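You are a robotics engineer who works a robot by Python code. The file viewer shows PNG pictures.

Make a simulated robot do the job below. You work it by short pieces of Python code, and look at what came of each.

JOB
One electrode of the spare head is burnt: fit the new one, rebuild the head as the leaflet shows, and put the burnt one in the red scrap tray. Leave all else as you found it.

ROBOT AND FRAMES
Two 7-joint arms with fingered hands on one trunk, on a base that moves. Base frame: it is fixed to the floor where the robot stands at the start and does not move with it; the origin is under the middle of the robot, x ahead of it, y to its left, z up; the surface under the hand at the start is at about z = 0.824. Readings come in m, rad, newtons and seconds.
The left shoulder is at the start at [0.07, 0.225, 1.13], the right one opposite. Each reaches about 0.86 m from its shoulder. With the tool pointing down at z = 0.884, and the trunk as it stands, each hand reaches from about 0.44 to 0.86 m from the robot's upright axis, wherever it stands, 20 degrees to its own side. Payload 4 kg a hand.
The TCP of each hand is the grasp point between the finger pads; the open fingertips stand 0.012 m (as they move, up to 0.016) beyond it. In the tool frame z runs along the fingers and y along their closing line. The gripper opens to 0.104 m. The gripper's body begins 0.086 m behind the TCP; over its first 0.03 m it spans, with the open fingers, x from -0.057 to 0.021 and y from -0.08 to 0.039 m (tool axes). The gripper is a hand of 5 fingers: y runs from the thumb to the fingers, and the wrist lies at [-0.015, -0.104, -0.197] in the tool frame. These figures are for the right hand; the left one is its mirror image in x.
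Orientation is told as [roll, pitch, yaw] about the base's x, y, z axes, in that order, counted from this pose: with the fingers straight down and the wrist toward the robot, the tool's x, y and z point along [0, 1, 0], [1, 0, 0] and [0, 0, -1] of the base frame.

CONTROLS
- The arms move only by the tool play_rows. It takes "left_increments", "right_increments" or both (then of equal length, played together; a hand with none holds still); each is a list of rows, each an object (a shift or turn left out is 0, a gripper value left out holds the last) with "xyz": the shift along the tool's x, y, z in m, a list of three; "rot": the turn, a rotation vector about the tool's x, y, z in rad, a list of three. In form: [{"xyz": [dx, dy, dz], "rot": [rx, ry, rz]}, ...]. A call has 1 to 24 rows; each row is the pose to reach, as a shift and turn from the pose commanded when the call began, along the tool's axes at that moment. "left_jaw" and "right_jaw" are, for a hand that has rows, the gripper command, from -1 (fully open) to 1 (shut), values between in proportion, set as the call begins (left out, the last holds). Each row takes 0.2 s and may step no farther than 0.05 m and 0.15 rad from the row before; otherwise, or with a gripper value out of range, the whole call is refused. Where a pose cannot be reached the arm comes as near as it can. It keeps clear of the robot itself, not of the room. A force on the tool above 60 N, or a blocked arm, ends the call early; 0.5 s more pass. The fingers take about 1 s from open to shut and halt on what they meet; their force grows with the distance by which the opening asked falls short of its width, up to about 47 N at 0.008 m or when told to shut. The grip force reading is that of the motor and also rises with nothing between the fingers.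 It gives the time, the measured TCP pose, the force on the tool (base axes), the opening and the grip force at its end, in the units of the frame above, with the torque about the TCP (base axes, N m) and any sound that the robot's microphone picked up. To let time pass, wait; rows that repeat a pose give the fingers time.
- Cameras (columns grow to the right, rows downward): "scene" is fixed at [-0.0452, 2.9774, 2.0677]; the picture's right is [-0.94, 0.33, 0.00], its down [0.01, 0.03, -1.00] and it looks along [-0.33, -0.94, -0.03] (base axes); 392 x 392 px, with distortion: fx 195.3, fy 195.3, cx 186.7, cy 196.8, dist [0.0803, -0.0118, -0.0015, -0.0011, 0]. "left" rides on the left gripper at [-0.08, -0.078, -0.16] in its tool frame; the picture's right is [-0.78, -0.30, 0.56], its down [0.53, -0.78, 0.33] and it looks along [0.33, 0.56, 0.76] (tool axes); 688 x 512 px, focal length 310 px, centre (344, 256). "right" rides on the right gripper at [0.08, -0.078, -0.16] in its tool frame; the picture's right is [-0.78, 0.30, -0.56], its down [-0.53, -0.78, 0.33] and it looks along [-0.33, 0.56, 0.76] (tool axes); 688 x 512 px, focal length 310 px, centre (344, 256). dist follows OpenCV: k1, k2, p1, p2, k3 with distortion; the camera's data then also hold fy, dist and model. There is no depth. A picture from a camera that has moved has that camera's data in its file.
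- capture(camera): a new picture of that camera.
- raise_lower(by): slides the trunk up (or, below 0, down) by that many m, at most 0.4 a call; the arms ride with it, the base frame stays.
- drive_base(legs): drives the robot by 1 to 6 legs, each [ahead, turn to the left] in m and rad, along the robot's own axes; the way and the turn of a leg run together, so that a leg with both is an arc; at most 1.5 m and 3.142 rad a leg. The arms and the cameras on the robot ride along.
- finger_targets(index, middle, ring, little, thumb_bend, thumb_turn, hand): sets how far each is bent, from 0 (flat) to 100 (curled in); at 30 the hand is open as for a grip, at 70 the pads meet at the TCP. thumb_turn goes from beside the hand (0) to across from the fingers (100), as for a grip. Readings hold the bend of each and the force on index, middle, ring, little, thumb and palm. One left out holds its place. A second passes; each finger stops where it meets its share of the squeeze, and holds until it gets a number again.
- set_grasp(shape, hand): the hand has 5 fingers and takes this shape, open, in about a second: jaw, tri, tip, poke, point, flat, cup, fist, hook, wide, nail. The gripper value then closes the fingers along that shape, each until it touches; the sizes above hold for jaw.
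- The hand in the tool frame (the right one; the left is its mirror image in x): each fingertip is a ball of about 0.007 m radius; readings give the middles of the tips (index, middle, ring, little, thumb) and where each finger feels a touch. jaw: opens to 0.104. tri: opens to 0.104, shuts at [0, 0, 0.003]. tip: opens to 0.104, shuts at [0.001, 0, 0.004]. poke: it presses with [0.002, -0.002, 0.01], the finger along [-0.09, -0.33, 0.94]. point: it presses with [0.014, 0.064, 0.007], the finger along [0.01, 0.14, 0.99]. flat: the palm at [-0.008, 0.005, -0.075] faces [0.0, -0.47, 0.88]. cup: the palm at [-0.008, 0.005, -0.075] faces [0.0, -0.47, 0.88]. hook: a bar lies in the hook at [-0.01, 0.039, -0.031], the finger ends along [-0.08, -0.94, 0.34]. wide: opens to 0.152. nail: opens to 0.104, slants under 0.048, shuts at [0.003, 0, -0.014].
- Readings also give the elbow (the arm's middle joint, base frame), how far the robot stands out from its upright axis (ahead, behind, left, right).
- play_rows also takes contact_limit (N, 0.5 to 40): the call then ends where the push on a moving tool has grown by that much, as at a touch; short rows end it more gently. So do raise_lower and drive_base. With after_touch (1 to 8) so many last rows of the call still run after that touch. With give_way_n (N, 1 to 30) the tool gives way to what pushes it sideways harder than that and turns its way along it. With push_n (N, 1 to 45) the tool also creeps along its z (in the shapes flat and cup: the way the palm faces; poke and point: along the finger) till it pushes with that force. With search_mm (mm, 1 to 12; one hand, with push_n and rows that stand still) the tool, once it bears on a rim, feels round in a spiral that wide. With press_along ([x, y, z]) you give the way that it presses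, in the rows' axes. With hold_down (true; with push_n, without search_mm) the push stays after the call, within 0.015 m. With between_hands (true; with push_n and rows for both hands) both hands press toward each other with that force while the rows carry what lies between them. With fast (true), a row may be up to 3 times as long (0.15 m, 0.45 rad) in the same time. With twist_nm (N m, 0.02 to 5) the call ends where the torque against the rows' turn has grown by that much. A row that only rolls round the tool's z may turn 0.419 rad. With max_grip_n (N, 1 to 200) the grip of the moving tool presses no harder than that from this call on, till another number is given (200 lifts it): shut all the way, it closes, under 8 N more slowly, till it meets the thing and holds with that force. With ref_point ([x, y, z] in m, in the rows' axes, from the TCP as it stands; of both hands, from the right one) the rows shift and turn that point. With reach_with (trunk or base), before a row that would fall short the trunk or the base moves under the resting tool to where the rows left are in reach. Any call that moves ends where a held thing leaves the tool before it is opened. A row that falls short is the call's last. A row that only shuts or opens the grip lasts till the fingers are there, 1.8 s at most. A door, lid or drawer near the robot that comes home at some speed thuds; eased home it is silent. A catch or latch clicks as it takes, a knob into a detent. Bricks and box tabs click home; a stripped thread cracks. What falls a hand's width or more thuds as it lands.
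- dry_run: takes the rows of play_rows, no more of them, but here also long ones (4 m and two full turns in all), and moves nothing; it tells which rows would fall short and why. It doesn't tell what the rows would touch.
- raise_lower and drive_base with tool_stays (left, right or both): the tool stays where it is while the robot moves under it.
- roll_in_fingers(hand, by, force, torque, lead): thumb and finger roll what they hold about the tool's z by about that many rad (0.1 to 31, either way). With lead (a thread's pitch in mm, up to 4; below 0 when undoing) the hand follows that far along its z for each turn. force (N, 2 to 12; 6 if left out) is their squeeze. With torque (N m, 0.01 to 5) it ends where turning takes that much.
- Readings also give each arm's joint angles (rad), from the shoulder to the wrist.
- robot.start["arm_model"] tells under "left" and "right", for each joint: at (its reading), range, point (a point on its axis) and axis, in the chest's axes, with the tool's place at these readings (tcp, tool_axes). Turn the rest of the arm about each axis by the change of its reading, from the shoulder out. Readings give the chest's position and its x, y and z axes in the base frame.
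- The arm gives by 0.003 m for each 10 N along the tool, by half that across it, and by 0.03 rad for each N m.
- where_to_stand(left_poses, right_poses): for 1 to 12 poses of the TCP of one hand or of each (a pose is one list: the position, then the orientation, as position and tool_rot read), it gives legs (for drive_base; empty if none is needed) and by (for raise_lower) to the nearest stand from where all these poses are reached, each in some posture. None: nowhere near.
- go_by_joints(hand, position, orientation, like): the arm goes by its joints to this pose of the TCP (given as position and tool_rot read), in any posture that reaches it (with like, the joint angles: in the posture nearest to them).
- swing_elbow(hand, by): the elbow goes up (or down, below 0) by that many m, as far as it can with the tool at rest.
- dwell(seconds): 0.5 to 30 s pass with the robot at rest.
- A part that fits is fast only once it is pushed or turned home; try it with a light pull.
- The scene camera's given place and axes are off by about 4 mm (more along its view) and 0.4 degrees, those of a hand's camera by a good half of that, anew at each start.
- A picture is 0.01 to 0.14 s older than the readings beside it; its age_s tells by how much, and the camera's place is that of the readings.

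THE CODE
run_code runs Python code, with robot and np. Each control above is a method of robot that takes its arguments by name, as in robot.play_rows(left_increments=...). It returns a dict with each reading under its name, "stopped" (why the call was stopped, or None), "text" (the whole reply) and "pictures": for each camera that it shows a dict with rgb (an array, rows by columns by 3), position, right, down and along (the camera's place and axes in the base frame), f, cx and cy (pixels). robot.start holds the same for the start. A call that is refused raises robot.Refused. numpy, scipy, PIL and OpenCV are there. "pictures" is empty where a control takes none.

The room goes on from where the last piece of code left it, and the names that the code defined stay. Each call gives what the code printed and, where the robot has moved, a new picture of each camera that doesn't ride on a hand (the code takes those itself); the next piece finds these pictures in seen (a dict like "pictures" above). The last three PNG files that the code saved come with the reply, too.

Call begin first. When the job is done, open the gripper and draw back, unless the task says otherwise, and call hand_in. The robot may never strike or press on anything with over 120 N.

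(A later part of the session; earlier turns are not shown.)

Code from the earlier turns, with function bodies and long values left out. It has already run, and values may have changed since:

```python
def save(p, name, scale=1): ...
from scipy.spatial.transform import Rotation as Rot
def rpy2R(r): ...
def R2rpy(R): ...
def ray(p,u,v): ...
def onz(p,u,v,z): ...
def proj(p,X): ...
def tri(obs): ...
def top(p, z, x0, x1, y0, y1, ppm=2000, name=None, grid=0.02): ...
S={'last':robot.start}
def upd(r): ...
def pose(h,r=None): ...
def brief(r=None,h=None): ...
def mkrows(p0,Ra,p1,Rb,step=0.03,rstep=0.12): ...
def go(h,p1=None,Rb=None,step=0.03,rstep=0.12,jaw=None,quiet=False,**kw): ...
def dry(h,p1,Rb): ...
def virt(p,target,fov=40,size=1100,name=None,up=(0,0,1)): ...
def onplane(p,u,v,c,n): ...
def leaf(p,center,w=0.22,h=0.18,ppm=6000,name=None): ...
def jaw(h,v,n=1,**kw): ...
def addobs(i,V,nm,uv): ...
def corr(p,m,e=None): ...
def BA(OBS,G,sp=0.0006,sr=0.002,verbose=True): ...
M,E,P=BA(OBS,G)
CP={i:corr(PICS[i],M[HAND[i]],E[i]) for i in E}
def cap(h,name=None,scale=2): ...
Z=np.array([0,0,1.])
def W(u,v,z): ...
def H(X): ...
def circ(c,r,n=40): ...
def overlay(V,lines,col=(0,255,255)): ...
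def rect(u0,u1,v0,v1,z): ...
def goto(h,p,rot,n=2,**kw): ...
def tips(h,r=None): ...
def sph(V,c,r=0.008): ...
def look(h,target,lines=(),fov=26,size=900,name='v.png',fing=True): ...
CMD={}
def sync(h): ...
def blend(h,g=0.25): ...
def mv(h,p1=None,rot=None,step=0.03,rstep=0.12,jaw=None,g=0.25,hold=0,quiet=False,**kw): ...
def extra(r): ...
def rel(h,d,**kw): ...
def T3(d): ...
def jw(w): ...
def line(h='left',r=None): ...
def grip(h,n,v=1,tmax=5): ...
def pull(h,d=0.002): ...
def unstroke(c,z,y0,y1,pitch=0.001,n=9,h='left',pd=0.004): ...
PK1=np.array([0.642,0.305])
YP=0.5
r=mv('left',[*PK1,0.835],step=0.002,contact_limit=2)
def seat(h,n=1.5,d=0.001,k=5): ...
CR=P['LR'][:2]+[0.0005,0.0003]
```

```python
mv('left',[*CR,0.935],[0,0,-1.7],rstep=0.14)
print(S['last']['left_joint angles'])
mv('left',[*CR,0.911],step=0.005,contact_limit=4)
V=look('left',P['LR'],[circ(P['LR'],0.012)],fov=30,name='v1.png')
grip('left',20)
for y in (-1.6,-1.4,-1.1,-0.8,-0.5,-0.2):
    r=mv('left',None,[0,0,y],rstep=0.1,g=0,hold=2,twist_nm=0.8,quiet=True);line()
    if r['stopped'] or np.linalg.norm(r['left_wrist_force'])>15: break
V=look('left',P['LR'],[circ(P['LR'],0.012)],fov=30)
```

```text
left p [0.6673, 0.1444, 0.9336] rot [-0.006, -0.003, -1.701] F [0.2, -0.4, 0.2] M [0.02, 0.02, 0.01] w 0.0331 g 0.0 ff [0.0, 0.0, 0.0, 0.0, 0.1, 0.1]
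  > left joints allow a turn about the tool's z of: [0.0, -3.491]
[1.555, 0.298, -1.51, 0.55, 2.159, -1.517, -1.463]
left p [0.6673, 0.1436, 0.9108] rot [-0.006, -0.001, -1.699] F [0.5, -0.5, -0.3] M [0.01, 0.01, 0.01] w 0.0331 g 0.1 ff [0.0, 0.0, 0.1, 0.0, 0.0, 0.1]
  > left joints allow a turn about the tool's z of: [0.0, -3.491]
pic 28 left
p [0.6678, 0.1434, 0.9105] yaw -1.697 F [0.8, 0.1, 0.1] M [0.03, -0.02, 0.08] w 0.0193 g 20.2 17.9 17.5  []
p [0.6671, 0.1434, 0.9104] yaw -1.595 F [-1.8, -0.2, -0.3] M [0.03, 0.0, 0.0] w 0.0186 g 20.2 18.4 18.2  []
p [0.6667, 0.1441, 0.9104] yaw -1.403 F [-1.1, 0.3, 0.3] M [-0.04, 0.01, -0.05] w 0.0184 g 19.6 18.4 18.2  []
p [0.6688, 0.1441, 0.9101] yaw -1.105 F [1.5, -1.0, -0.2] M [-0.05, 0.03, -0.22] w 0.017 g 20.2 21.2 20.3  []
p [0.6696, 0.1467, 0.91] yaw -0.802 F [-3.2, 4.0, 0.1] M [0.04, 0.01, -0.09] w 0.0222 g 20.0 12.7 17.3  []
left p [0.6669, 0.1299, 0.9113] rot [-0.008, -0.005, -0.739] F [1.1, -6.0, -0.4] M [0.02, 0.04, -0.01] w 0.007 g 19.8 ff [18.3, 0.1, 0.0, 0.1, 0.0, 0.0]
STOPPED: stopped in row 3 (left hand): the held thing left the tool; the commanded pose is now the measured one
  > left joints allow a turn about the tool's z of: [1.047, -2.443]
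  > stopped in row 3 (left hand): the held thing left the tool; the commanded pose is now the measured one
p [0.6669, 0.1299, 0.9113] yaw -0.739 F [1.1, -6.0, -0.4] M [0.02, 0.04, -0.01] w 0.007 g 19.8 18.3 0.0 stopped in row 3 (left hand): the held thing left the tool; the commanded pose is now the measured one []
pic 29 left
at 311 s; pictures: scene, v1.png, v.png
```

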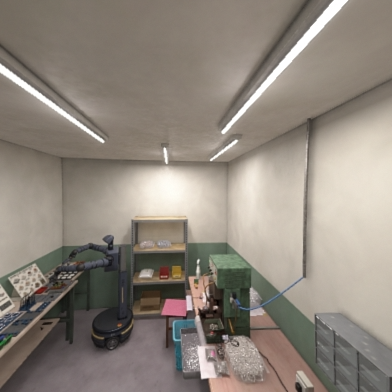

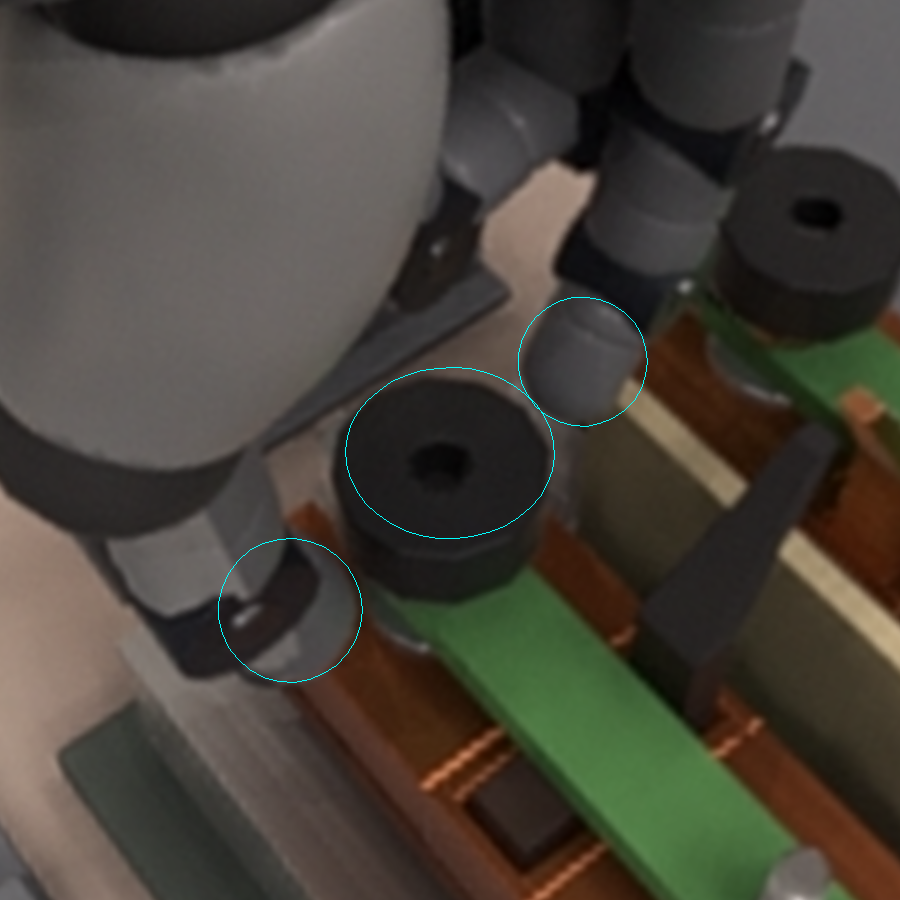

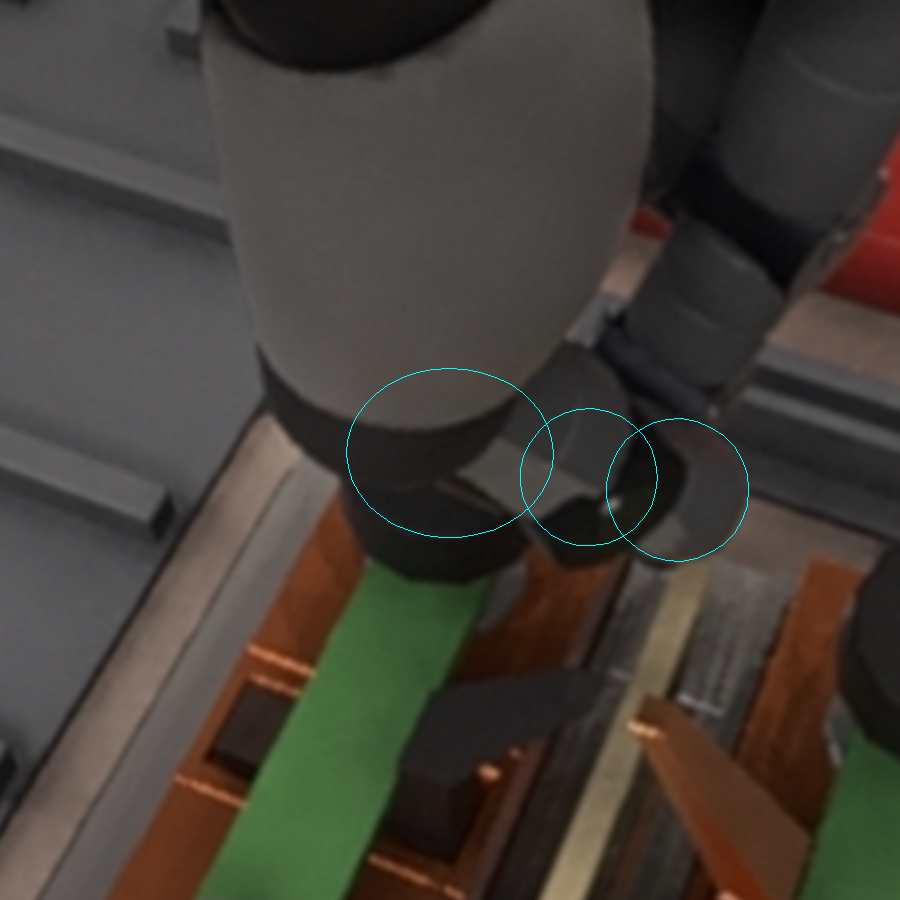

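```python
print(S['last']['text'])
rel('left',[0,-0.001,0.012],step=0.003,contact_limit=10)
rel('left',[0,0,0.03],step=0.006,contact_limit=10)
mv('left',[0.64,0.18,0.97],[0,0,-0.6],jaw=0.3)
print(S['last']['left_fingertips'])
L=[circ(P[k],0.012) for k in ('LF','LR','RF','RR')]+[rect(-0.051,0.051,0.012,0.0495,0.882),rect(-0.051,0.051,-0.012,-0.0495,0.882),rect(-0.034,0.034,-0.002,0.002,0.8995)]
V=look('left',W(0,0.01,0.9),L,fov=40,size=1100)
```

```text
time: 311.3
left_position: [0.6669, 0.1299, 0.9113]
left_tool_rot: [-0.008, -0.005, -0.739]
left_wrist_force: [1.1, -6.0, -0.4]
left_moment: [0.02, 0.04, -0.01]
left_gripper_width: 0.007
left_grip_force: 19.8
left_shape: tip
left_bend: [72.0, 100.0, 100.0, 100.0, 74.0, 97.0]
left_finger forces: [18.3, 0.1, 0.0, 0.1, 0.0, 0.0]
left_fingertips: [[-0.0016, 0.0021, 0.0011], [0.0084, -0.0018, -0.0587], [0.0253, -0.0043, -0.0659], [0.0374, -0.0064, -0.0706], [-0.0116, 0.0061, -0.004]]
left_touch: [[-0.0042, 0.0025, -0.0018], -, -, -, -]
left_joint angles: [1.689, 0.604, -1.845, 1.326, 1.766, -0.747, -0.065]
left_elbow: [0.3501, 0.3988, 1.1602]
right_position: [0.6003, -0.082, 1.0018]
right_tool_rot: [-0.007, 0.001, 0.296]
right_wrist_force: [0.2, 1.6, 0.4]
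right_moment: [0.0, 0.03, 0.0]
right_gripper_width: 0.0043
right_grip_force: 0.1
right_shape: jaw
right_bend: [67.0, 68.0, 68.0, 67.0, 68.0, 100.0]
right_finger forces: [0.1, 0.1, 0.0, 0.1, 0.0, 0.1]
right_fingertips: [[0.0058, 0.0093, 0.0042], [-0.0109, 0.0107, 0.0041], [-0.0268, 0.01, 0.0012], [-0.043, 0.013, -0.0115], [-0.0005, -0.0109, 0.0035]]
right_joint angles: [1.81, 0.592, -1.679, 1.71, 1.265, -1.147, 0.918]
right_elbow: [0.3478, -0.3936, 1.1953]
left joints allow a turn about the tool's z of: [1.047, -2.443]
trunk travel left (down, up): [-0.626, 0.314]
robot x, y, heading: [0.0007, -0.0006, -0.0]
stands out: [0.725, 0.27, 0.472, 0.461]
chest position: [0.0013, -0.0017, 1.1316]
chest axes: [[1.0, -0.0022, -0.0008], [0.0022, 1.0, 0.001], [0.0008, -0.001, 1.0]]
stopped in row 3 (left hand): the held thing left the tool; the commanded pose is now the measured one
!! off by [-0.0006  0.0063 -0.0007]
left p [0.6663, 0.1352, 0.9226] rot [-0.007, -0.001, -0.737] F [-0.6, -0.3, -0.1] M [-0.01, -0.01, 0.03] w 0.0017 g 19.5 ff [0.1, 0.0, 0.1, 0.0, 0.0, 0.0]
  > left joints allow a turn about the tool's z of: [1.047, -2.443]
left p [0.6662, 0.1345, 0.9516] rot [-0.007, 0.0, -0.739] F [0.5, -0.4, 0.3] M [0.0, 0.01, 0.0] w 0.0 g 20.3 ff [0.1, 0.0, 0.0, 0.0, 0.0, 0.0]
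  > left joints allow a turn about the tool's z of: [1.047, -2.443]
left p [0.6404, 0.1787, 0.9695] rot [-0.004, -0.009, -0.6] F [0.4, -1.0, 0.8] M [0.02, 0.0, -0.03] w 0.0299 g 0.0 ff [0.1, 0.1, 0.0, 0.0, 0.0, 0.2]
  > left joints allow a turn about the tool's z of: [1.571, -2.793]
[[0.0004, 0.0248, 0.0042], [0.0089, -0.0037, -0.0479], [0.0252, -0.0071, -0.056], [0.0366, -0.0075, -0.0645], [-0.0003, -0.0249, 0.003]]
pic 30 left
at 316 s; pictures: scene, v.png
```

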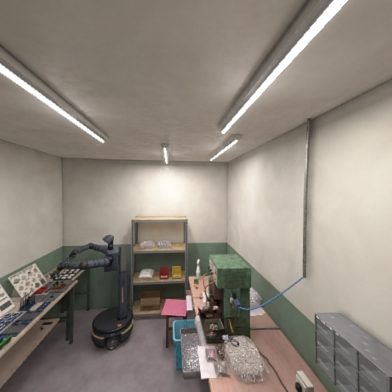

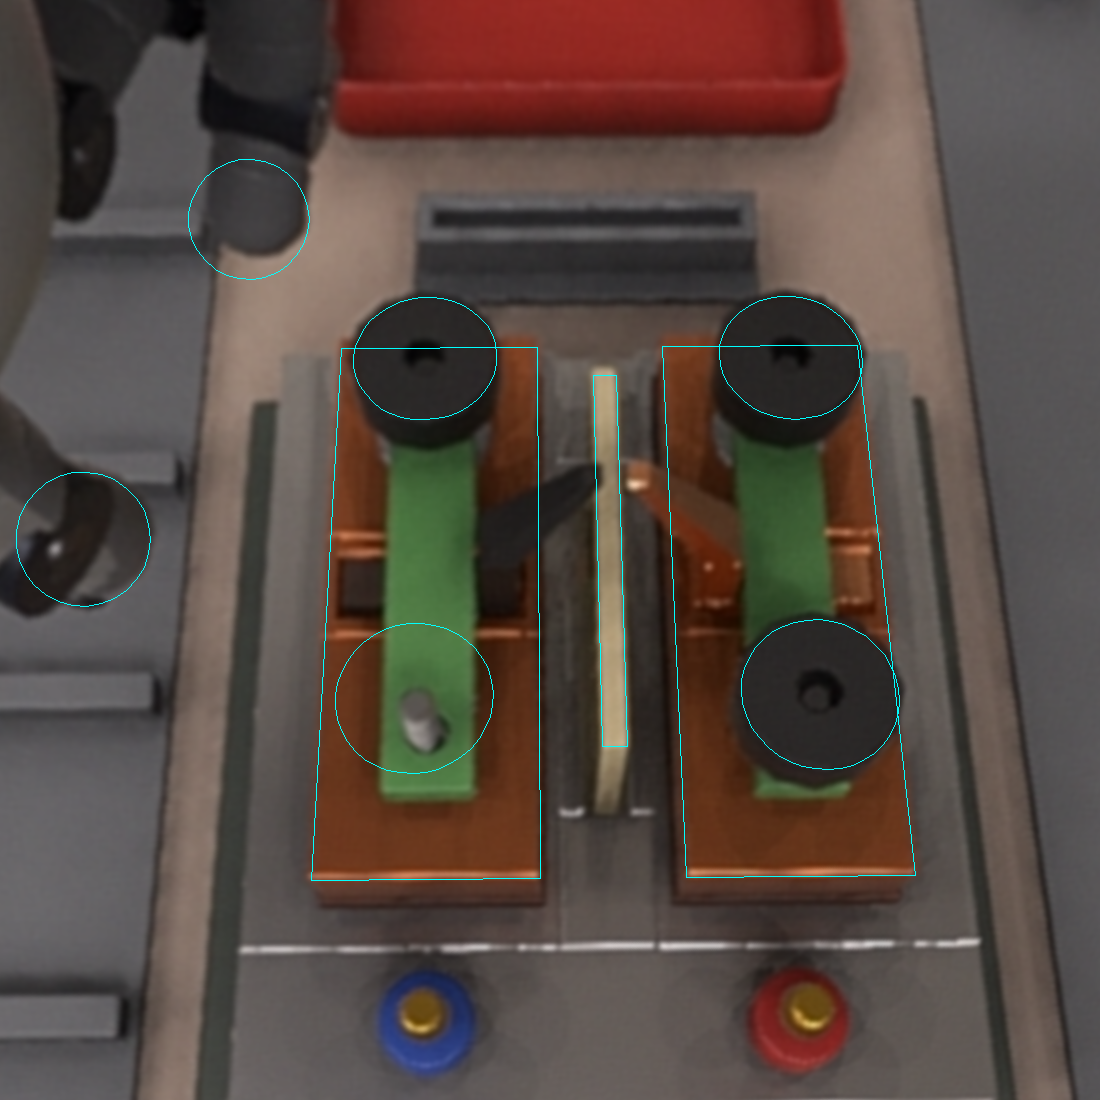

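```python
r=upd(robot.set_grasp(shape='tri',hand='left'))
print(r['left_fingertips'],r['left_gripper_width'],r['left_bend'])
for v in (0.3,0.55,0.3):
    r=mv('left',jaw=v,hold=4,quiet=True);print(v,r['left_fingertips'],r['left_gripper_width'],r['left_bend'])
q=cap('left');virt(q,CMD['left'][0],fov=40,name='v.png')
```

```text
[[-0.0076, 0.0577, 0.0031], [0.0093, 0.0531, 0.0042], [0.0252, -0.0071, -0.056], [0.0367, -0.0079, -0.0621], [-0.0004, -0.0594, 0.0017]] 0.0989 [31.0, 34.0, 95.0, 96.0, 33.0, 98.0]
0.3 [[-0.0094, 0.0248, 0.0039], [0.0089, 0.0248, 0.0035], [0.0246, -0.0067, -0.0554], [0.0367, -0.0079, -0.0621], [0.0002, -0.026, 0.0025]] 0.0371 [56.0, 56.0, 95.0, 96.0, 55.0, 100.0]
0.55 [[-0.0098, 0.0189, 0.0032], [0.0092, 0.0191, 0.0041], [0.0246, -0.0067, -0.0554], [0.0367, -0.0079, -0.0621], [-0.0003, -0.0197, 0.0028]] 0.0232 [61.0, 61.0, 95.0, 96.0, 61.0, 100.0]
0.3 [[-0.0089, 0.0249, 0.0039], [0.0091, 0.0247, 0.0036], [0.0246, -0.0067, -0.0554], [0.0367, -0.0079, -0.0621], [0.0004, -0.0251, 0.0022]] 0.0358 [56.0, 56.0, 95.0, 96.0, 56.0, 100.0]
pic 31 left
at 322 s; pictures: scene, v.png
```

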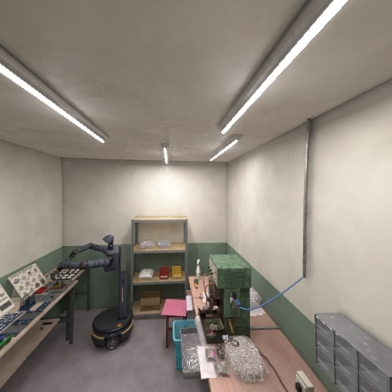

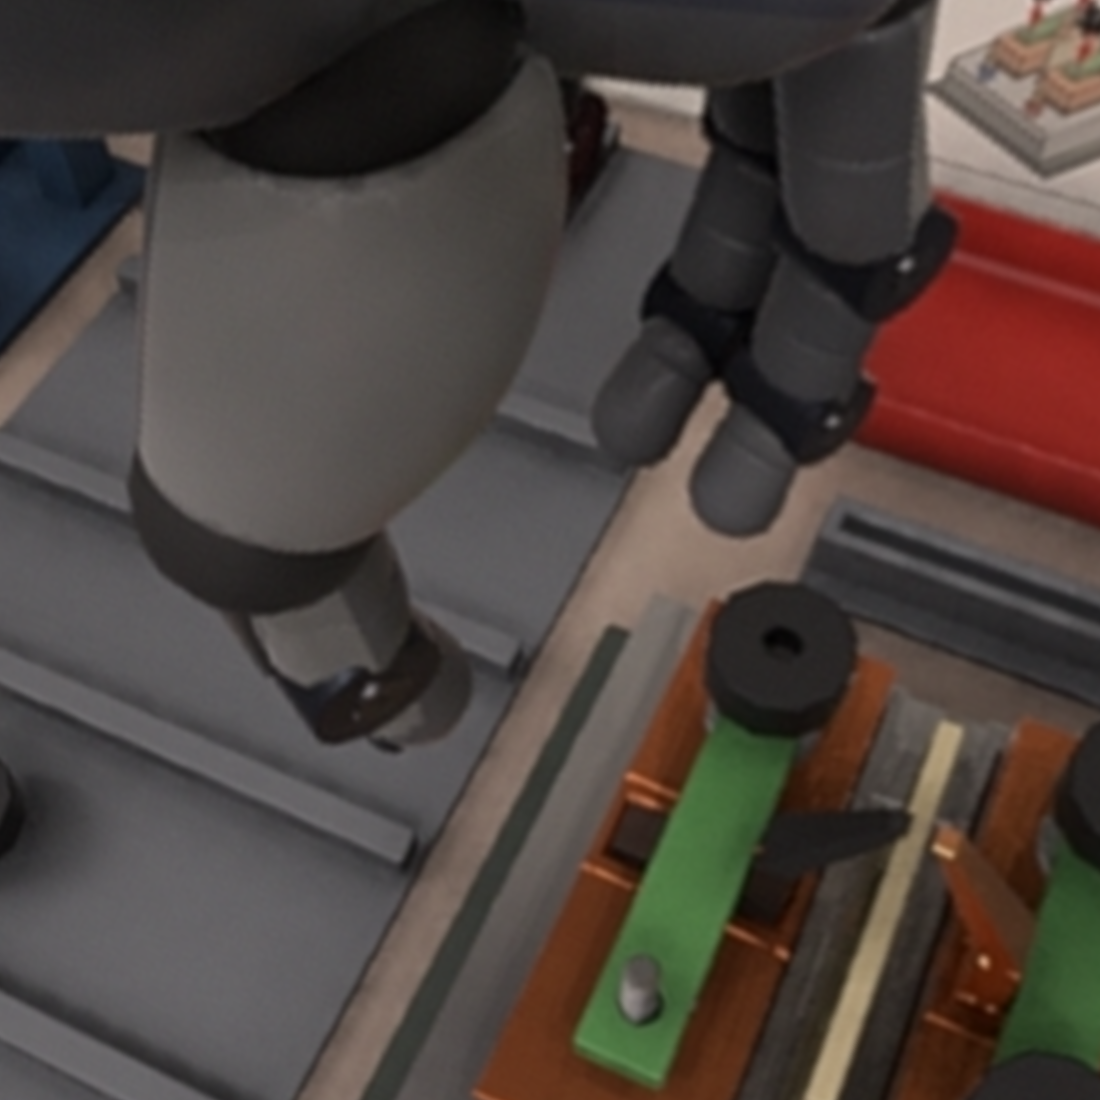

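```python
OFF=0.0012
def kp(c,z,y): return np.array([c[0]-OFF*np.cos(y),c[1]-OFF*np.sin(y),z])
def path(h,poses,jaw=None,**kw):
    p0,Ra=CMD[h]
    rows=[{'xyz':(Ra.T@(p-p0)).tolist(),'rot':Rot.from_matrix(Ra.T@R).as_rotvec().tolist()} for p,R in poses]
    a={h+'_increments':rows}
    if jaw is not None:a[h+'_jaw']=jaw
    r=upd(robot.play_rows(**a,**kw))
    CMD[h]=poses[-1]
    if r['stopped'] or 'short by' in r['text'] or 'push_n' in kw: sync(h)
    if r['stopped'] or 'short by' in r['text']: extra(r)
    return r
def turn(h,c,z1,y1,dy=0.13,hold=2,**kw):
    y0=R2rpy(CMD[h][1])[2];z0=CMD[h][0][2]
    n=int(np.ceil(abs(y1-y0)/dy));ps=[]
    for t in np.linspace(0,1,n+1)[1:]:
        y=y0+(y1-y0)*t;ps.append((kp(c,z0+(z1-z0)*t,y),rpy2R([0,0,y])))
    return path(h,ps+[ps[-1]]*hold,**kw)
CR=np.array([0.667,0.144])
mv('left',kp(CR,0.945,-1.5),[0,0,-1.5],jaw=jw(0.031),quiet=True)
mv('left',kp(CR,0.93,-1.5),quiet=True);line()
mv('left',kp(CR,0.911,-1.5),step=0.005,contact_limit=4)
V=look('left',P['LR'],[circ(P['LR'],0.012)],fov=30,name='v1.png')
grip('left',20);print(S['last']['left_finger forces'],S['last']['left_fingertips'])
for y in (-1.4,-1.25,-1.1,-0.9,-0.7,-0.5,-0.2):
    r=turn('left',CR,0.911,y,dy=0.08,twist_nm=0.8);line();print('    ',r['left_finger forces'],r['left_fingertips'][4])
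    if r['stopped'] or np.linalg.norm(r['left_wrist_force'])>10 or abs(r['left_fingertips'][4][0])>0.005: break
V=look('left',P['LR'],[circ(P['LR'],0.012)],fov=30)
```

```text
p [0.6662, 0.1452, 0.9303] yaw -1.499 F [0.1, 0.3, -1.0] M [0.01, -0.02, -0.01] w 0.0314 g 0.1 0.1 0.1  []
left p [0.6672, 0.1444, 0.9112] rot [-0.001, 0.0, -1.499] F [-0.4, 0.1, -0.5] M [0.03, -0.02, 0.0] w 0.0314 g 0.1 ff [0.0, 0.1, 0.0, 0.0, 0.1, 0.0]
  > left joints allow a turn about the tool's z of: [0.349, -3.316]
pic 32 left
p [0.6671, 0.1442, 0.9115] yaw -1.499 F [0.8, -0.5, 0.4] M [-0.03, 0.0, -0.03] w 0.017 g 13.7 8.0 11.9  []
[8.0, 6.4, 0.0, 0.0, 11.9, 0.1] [[-0.0091, 0.0149, 0.0044], [0.0091, 0.0157, 0.0033], [0.025, -0.0044, -0.0656], [0.0364, -0.0042, -0.071], [0.0, -0.0166, 0.0027]]
p [0.6668, 0.144, 0.9108] yaw -1.398 F [-0.3, 0.4, -0.4] M [0.0, -0.01, -0.1] w 0.0159 g 19.5 9.8 17.7  []
     [9.8, 8.3, 0.0, 0.1, 17.7, 0.0] [0.0021, -0.0158, 0.0037]
p [0.6668, 0.1438, 0.9107] yaw -1.254 F [-1.1, -2.3, 0.2] M [-0.03, 0.04, -0.15] w 0.0159 g 20.4 11.3 18.5  []
     [11.3, 8.6, 0.0, 0.0, 18.5, 0.0] [0.0026, -0.0166, 0.003]
p [0.6669, 0.144, 0.9105] yaw -1.102 F [1.7, -2.1, 0.2] M [-0.08, -0.03, -0.22] w 0.0165 g 20.2 12.1 19.5  []
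     [12.1, 9.0, 0.0, 0.0, 19.5, 0.1] [0.0023, -0.0162, 0.0025]
p [0.6676, 0.1454, 0.9102] yaw -0.899 F [2.4, -0.9, 0.6] M [0.01, 0.0, -0.17] w 0.0174 g 19.6 12.1 18.1  []
     [12.1, 7.6, 0.0, 0.0, 18.1, 0.0] [0.0, -0.0154, 0.0023]
p [0.6676, 0.1454, 0.9102] yaw -0.699 F [1.4, 0.4, 1.7] M [-0.02, -0.02, -0.13] w 0.0174 g 20.1 11.9 16.8  []
     [11.9, 6.9, 0.1, 0.0, 16.8, 0.0] [-0.0018, -0.0163, 0.0025]
p [0.6667, 0.1445, 0.9113] yaw -0.501 F [1.7, -1.6, -0.2] M [-0.02, -0.05, -0.09] w 0.0174 g 20.3 10.6 16.9  []
     [10.6, 8.8, 0.0, 0.0, 16.9, 0.1] [-0.0005, -0.016, 0.002]
p [0.6666, 0.144, 0.9113] yaw -0.199 F [1.7, -0.2, 0.3] M [-0.03, 0.0, -0.09] w 0.0175 g 19.7 10.7 16.1  []
     [10.7, 8.2, 0.1, 0.0, 16.1, 0.1] [-0.0005, -0.016, 0.002]
pic 33 left
at 340 s; pictures: scene, v1.png, v.png
```

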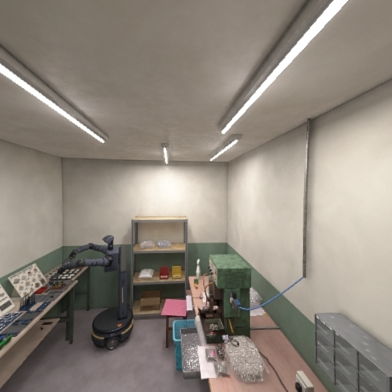

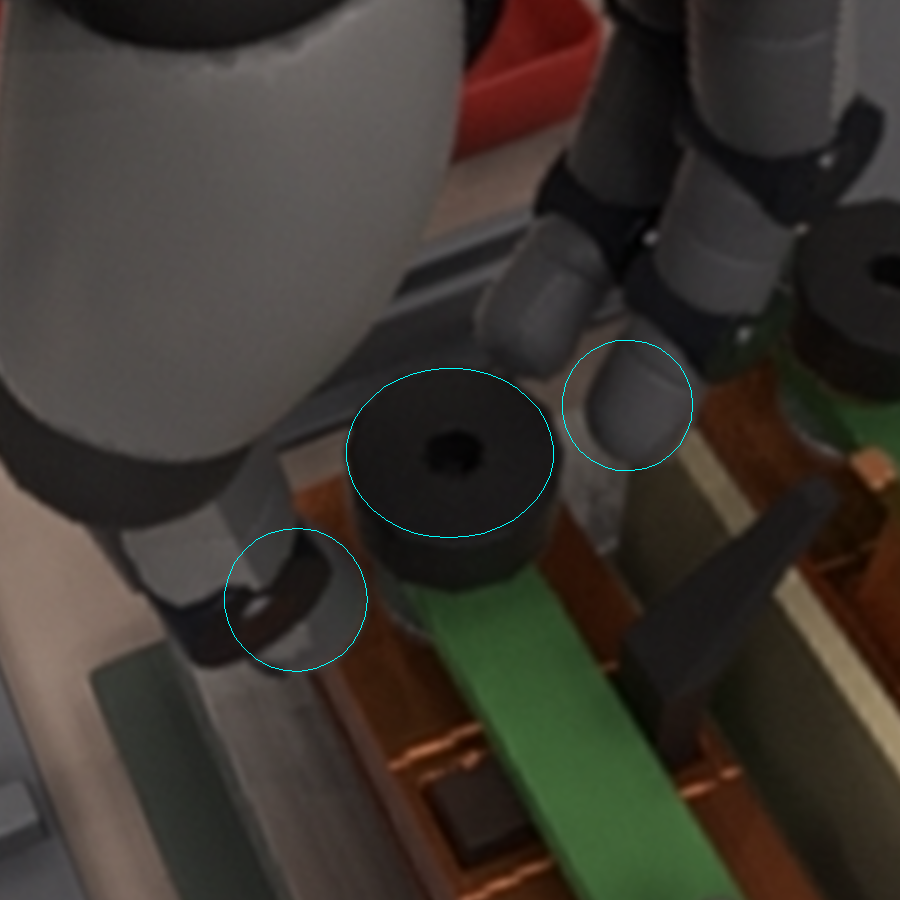

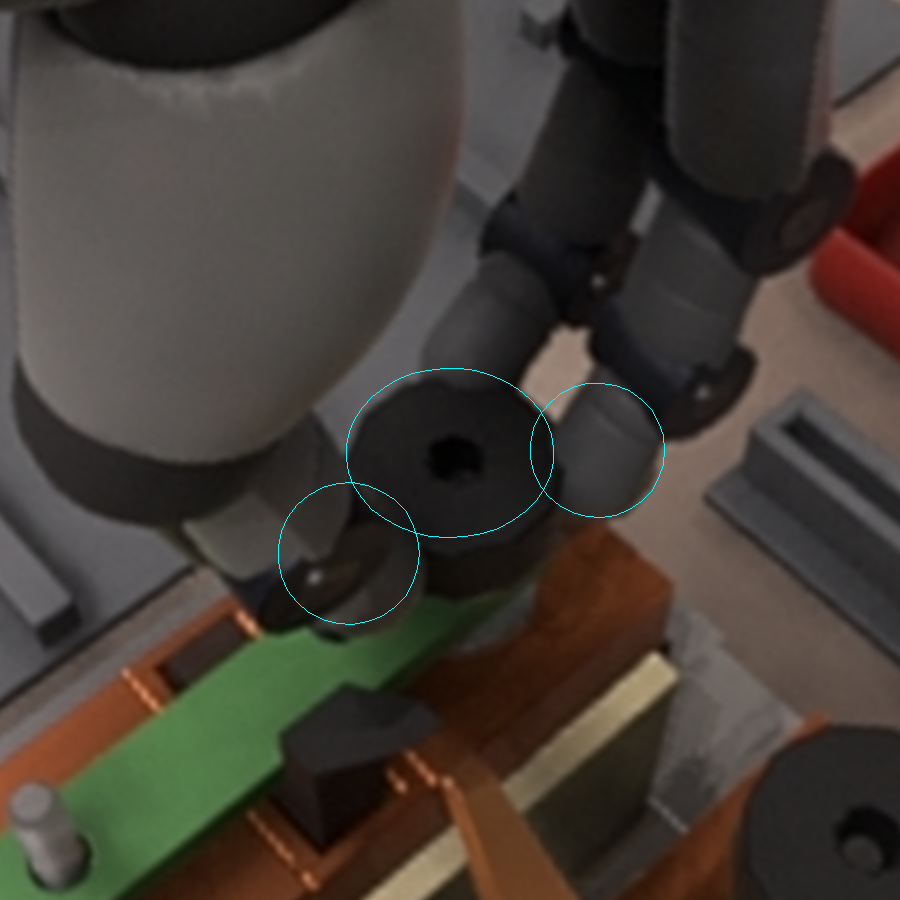

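```python
def stroke(c,z,y0,y1,pitch=0.0007,n=12,h='left',wo=0.029,tw=0.6):
    mv(h,jaw=jw(wo),hold=3,g=0,quiet=True)
    r=turn(h,c,z,y0,dy=0.145,hold=0,contact_limit=None) if False else turn(h,c,z,y0,dy=0.145,hold=0)
    if not r['stopped'] and np.linalg.norm(r[h+'_wrist_force'])<2.5: blend(h,0.2); mv(h,kp(c,z,y0),[0,0,y0],g=0,quiet=True)
    for k in range(4):
        r=mv(h,jaw=1,hold=4,max_grip_n=n,g=0,quiet=True)
        if r[h+'_finger forces'][4]>min(0.7*n,n-3): break
    z1=z+pitch*(y1-y0)/2/np.pi
    r=turn(h,c,z1,y1,twist_nm=tw);line(h)
    ok=not r['stopped'] and np.linalg.norm(r[h+'_wrist_force'])<10 and abs(r[h+'_fingertips'][4][0])<0.005
    return z1,ok
zR=0.911;TR=1.3;free=False
for k in range(12):
    zR,ok=stroke(CR,zR,-1.6,-0.15);TR+=1.45
    if not ok: break
print(TR,zR)
V=look('left',P['LR'],[circ(P['LR'],0.012)],fov=30)
```

```text
p [0.6663, 0.1433, 0.9115] yaw -0.146 F [-0.4, -3.5, -0.1] M [0.0, -0.01, 0.0] w 0.0165 g 12.5 5.6 11.0  []
p [0.6667, 0.1444, 0.9103] yaw -0.15 F [1.1, -4.0, 0.3] M [-0.02, -0.04, 0.0] w 0.0182 g 11.8 5.8 10.1  []
p [0.6671, 0.144, 0.9105] yaw -0.151 F [3.2, -3.5, 0.5] M [-0.01, -0.05, -0.03] w 0.0177 g 12.2 8.0 9.1  []
p [0.6656, 0.1435, 0.9109] yaw -0.149 F [3.0, -2.3, -0.4] M [0.01, -0.01, -0.02] w 0.0184 g 11.9 7.5 9.0  []
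p [0.6681, 0.1435, 0.9111] yaw -0.147 F [2.6, -1.7, 0.1] M [0.02, -0.04, -0.04] w 0.0189 g 11.9 7.0 10.0  []
p [0.6655, 0.1433, 0.9118] yaw -0.147 F [0.0, -0.2, 0.1] M [-0.01, 0.03, -0.03] w 0.0156 g 8.2 4.9 8.3  []
p [0.6669, 0.1441, 0.9118] yaw -0.144 F [1.6, -2.7, -0.3] M [-0.01, -0.02, 0.01] w 0.0162 g 11.9 7.6 10.6  []
p [0.6666, 0.1429, 0.9114] yaw -0.151 F [0.1, -3.6, 0.8] M [-0.01, -0.02, -0.04] w 0.0149 g 11.6 5.7 10.6  []
p [0.6656, 0.1428, 0.9136] yaw -0.15 F [-0.3, -1.3, 0.3] M [-0.02, 0.0, 0.01] w 0.0184 g 11.7 6.1 10.4  []
p [0.6659, 0.1442, 0.913] yaw -0.147 F [1.7, -2.0, 0.6] M [0.02, -0.04, 0.0] w 0.0185 g 11.8 6.3 9.7  []
p [0.667, 0.143, 0.9128] yaw -0.147 F [3.0, -2.3, 0.6] M [-0.01, -0.03, -0.03] w 0.0189 g 11.7 6.2 8.9  []
p [0.6662, 0.1439, 0.9136] yaw -0.153 F [1.0, -4.1, -0.9] M [-0.01, -0.04, -0.03] w 0.0151 g 11.6 6.6 10.4  []
18.699999999999996 0.9129385072068597
pic 34 left
at 477 s; pictures: scene, v.png
```

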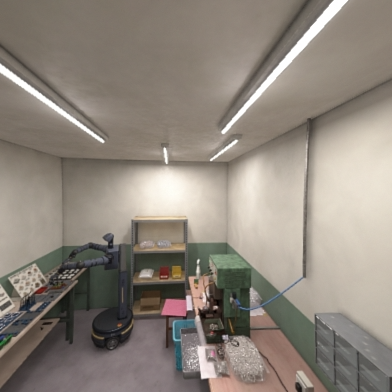

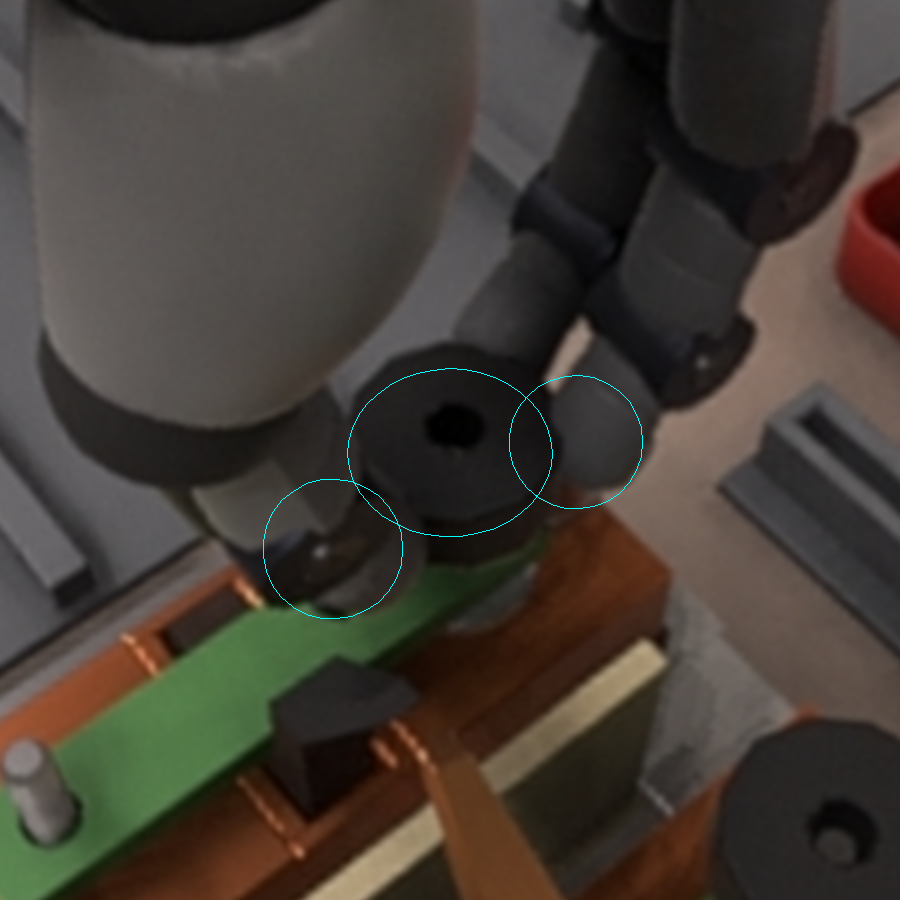

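```python
CR=np.array([0.6672,0.1436])
for k in range(10):
    zR,ok=stroke(CR,zR,-1.6,-0.15);TR+=1.45
    if not ok: break
    f,zz=pull('left',0.004);print('  pull',round(TR,1),f,zz)
    if f>-1.8: break
    rel('left',[0,0,-0.004],g=0,quiet=True)
print(TR,zR)
V=look('left',P['LR'],[circ(P['LR'],0.012)],fov=30)
```

```text
p [0.666, 0.1437, 0.913] yaw -0.154 F [-0.6, -1.8, -0.7] M [-0.05, 0.02, 0.01] w 0.0169 g 12.2 5.0 11.7  []
  pull 20.1 -4.8 0.915
p [0.6675, 0.1429, 0.9149] yaw -0.149 F [3.0, -1.4, -0.3] M [0.0, 0.01, -0.03] w 0.019 g 11.9 6.5 8.3  []
  pull 21.6 -4.6 0.9152
p [0.6672, 0.1457, 0.913] yaw -0.149 F [-0.2, -1.3, 1.2] M [0.0, -0.01, -0.02] w 0.016 g 12.0 7.3 11.0  []
  pull 23.0 -4.6 0.9151
p [0.6676, 0.1438, 0.913] yaw -0.153 F [-0.4, 0.5, 1.4] M [0.02, 0.03, 0.0] w 0.017 g 11.8 6.5 11.3  []
  pull 24.5 -6.0 0.9156
p [0.6665, 0.1436, 0.9134] yaw -0.148 F [0.3, -0.8, 0.0] M [-0.01, 0.0, 0.02] w 0.0164 g 12.2 8.1 12.2  []
  pull 25.9 -0.5 0.9169
25.949999999999992 0.9137462185430512
pic 35 left
at 536 s; pictures: scene, v.png
```

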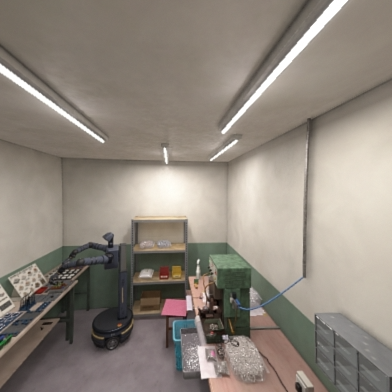

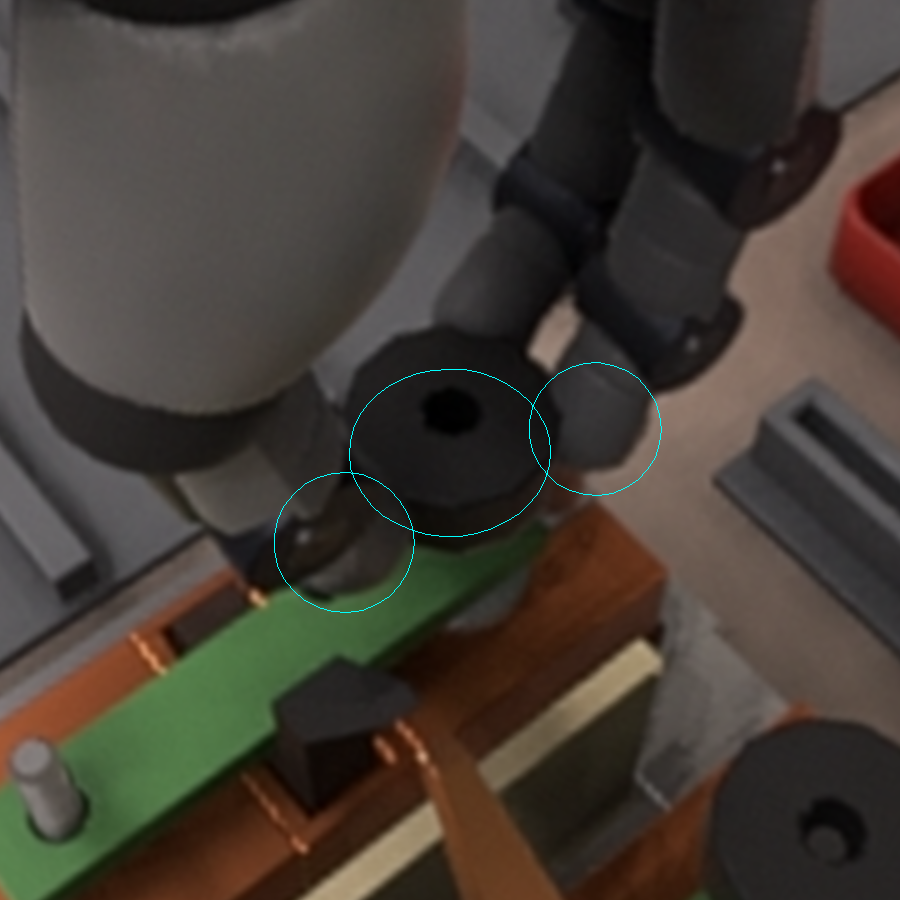

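```python
r=rel('left',[0,0,0.022],step=0.003,contact_limit=4,g=0)
assert not r['stopped']
rel('left',[0,0,0.02],step=0.01,quiet=True)
PK2=np.array([0.629,0.255])
mv('left',kp(PK2,0.96,YP),[0,0,YP],quiet=True)
mv('left',kp(PK2,0.858,YP),quiet=True)
r=mv('left',kp(PK2,0.835,YP),step=0.002,contact_limit=2)
seat('left')
V=look('left',[*PK2,0.84],[circ([*PK2,0.845],0.012)],fov=30)
```

```text
left p [0.6653, 0.1431, 0.9394] rot [-0.001, -0.003, -0.15] F [0.2, -0.3, 0.3] M [0.02, -0.02, 0.0] w 0.0164 g 11.8 ff [7.5, 5.3, 0.0, 0.1, 12.3, 0.0]
  > left joints allow a turn about the tool's z of: [1.571, -1.92]
left p [0.6263, 0.2546, 0.8444] rot [0.0, 0.002, 0.498] F [-0.6, -0.8, -0.4] M [0.02, 0.0, -0.01] w 0.0151 g 12.0 ff [7.7, 5.2, 0.1, 0.1, 11.9, 0.1]
STOPPED: stopped in row 10 (left hand): the force on the tool changed by as much as was asked; the commanded pose now lies on the row's line, as far along as the tool got
  > left joints allow a turn about the tool's z of: [0.873, -1.92]
  > stopped in row 10 (left hand): the force on the tool changed by as much as was asked; the commanded pose now lies on the row's line, as far along as the tool got
p [0.6264, 0.2546, 0.8441] yaw 0.498 F [0.6, 0.2, 2.2] M [0.02, 0.0, 0.01] w 0.0151 g 11.9 7.5 12.2  []
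pic 36 left
at 545 s; pictures: scene, v.png
```

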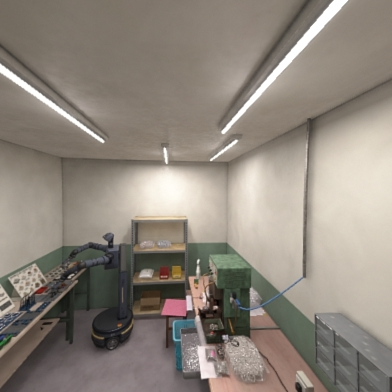

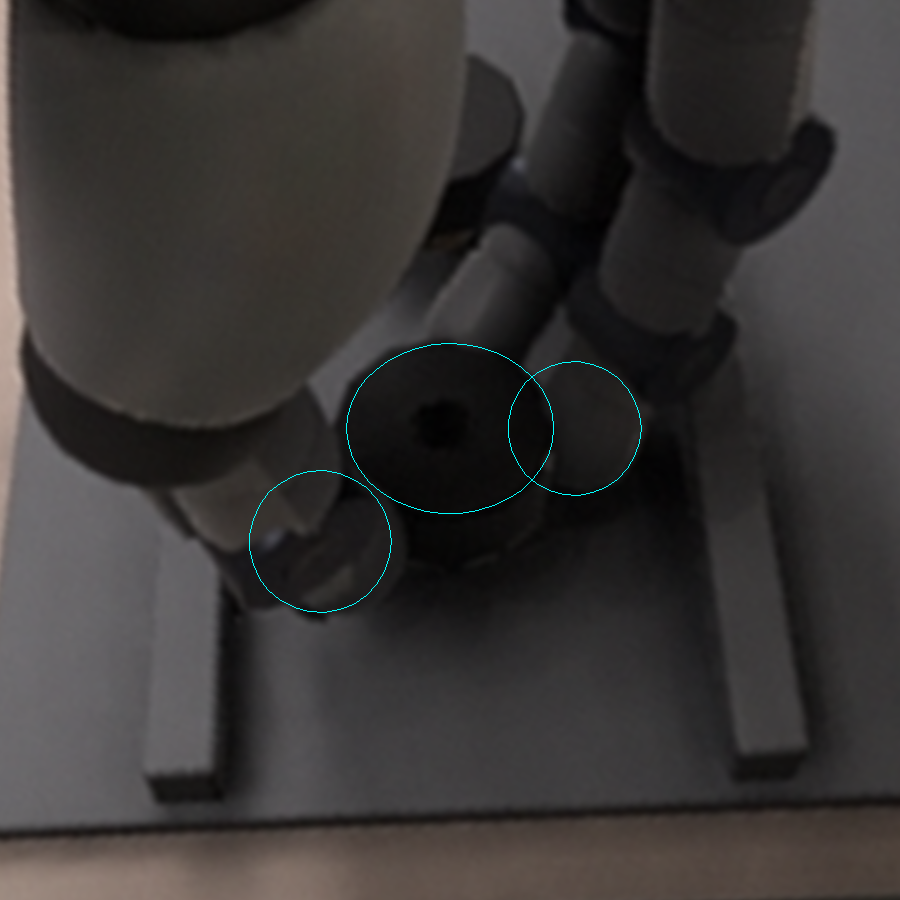

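```python
mv('left',jaw=jw(0.030),hold=4,g=0,quiet=True);line()
rel('left',[0,0,0.03],step=0.008,quiet=True)
V=look('left',[*PK2,0.84],[circ([*PK2,0.845],0.012),circ([*PK1,0.845],0.012)],fov=36,name='v1.png')
rel('left',[0,0,0.09],quiet=True)
mv('left',[0.66,0.21,0.945],[0,0.1,-0.9],quiet=True)
V=look('left',W(0,0.02,0.895),[],fov=32,size=1100,name='v2.png');VA=V
mv('left',[0.62,0.21,0.95],[0.2,0,0.2],quiet=True)
V=look('left',W(0,0.02,0.895),[],fov=32,size=1100,name='v3.png');VB=V
```

```text
p [0.6281, 0.2554, 0.8409] yaw 0.498 F [-0.2, 0.3, 0.4] M [-0.03, 0.01, 0.01] w 0.0322 g 0.1 0.0 0.1  []
pic 37 left
pic 38 left
pic 39 left
at 555 s; pictures: scene, v1.png, v2.png, v3.png
```

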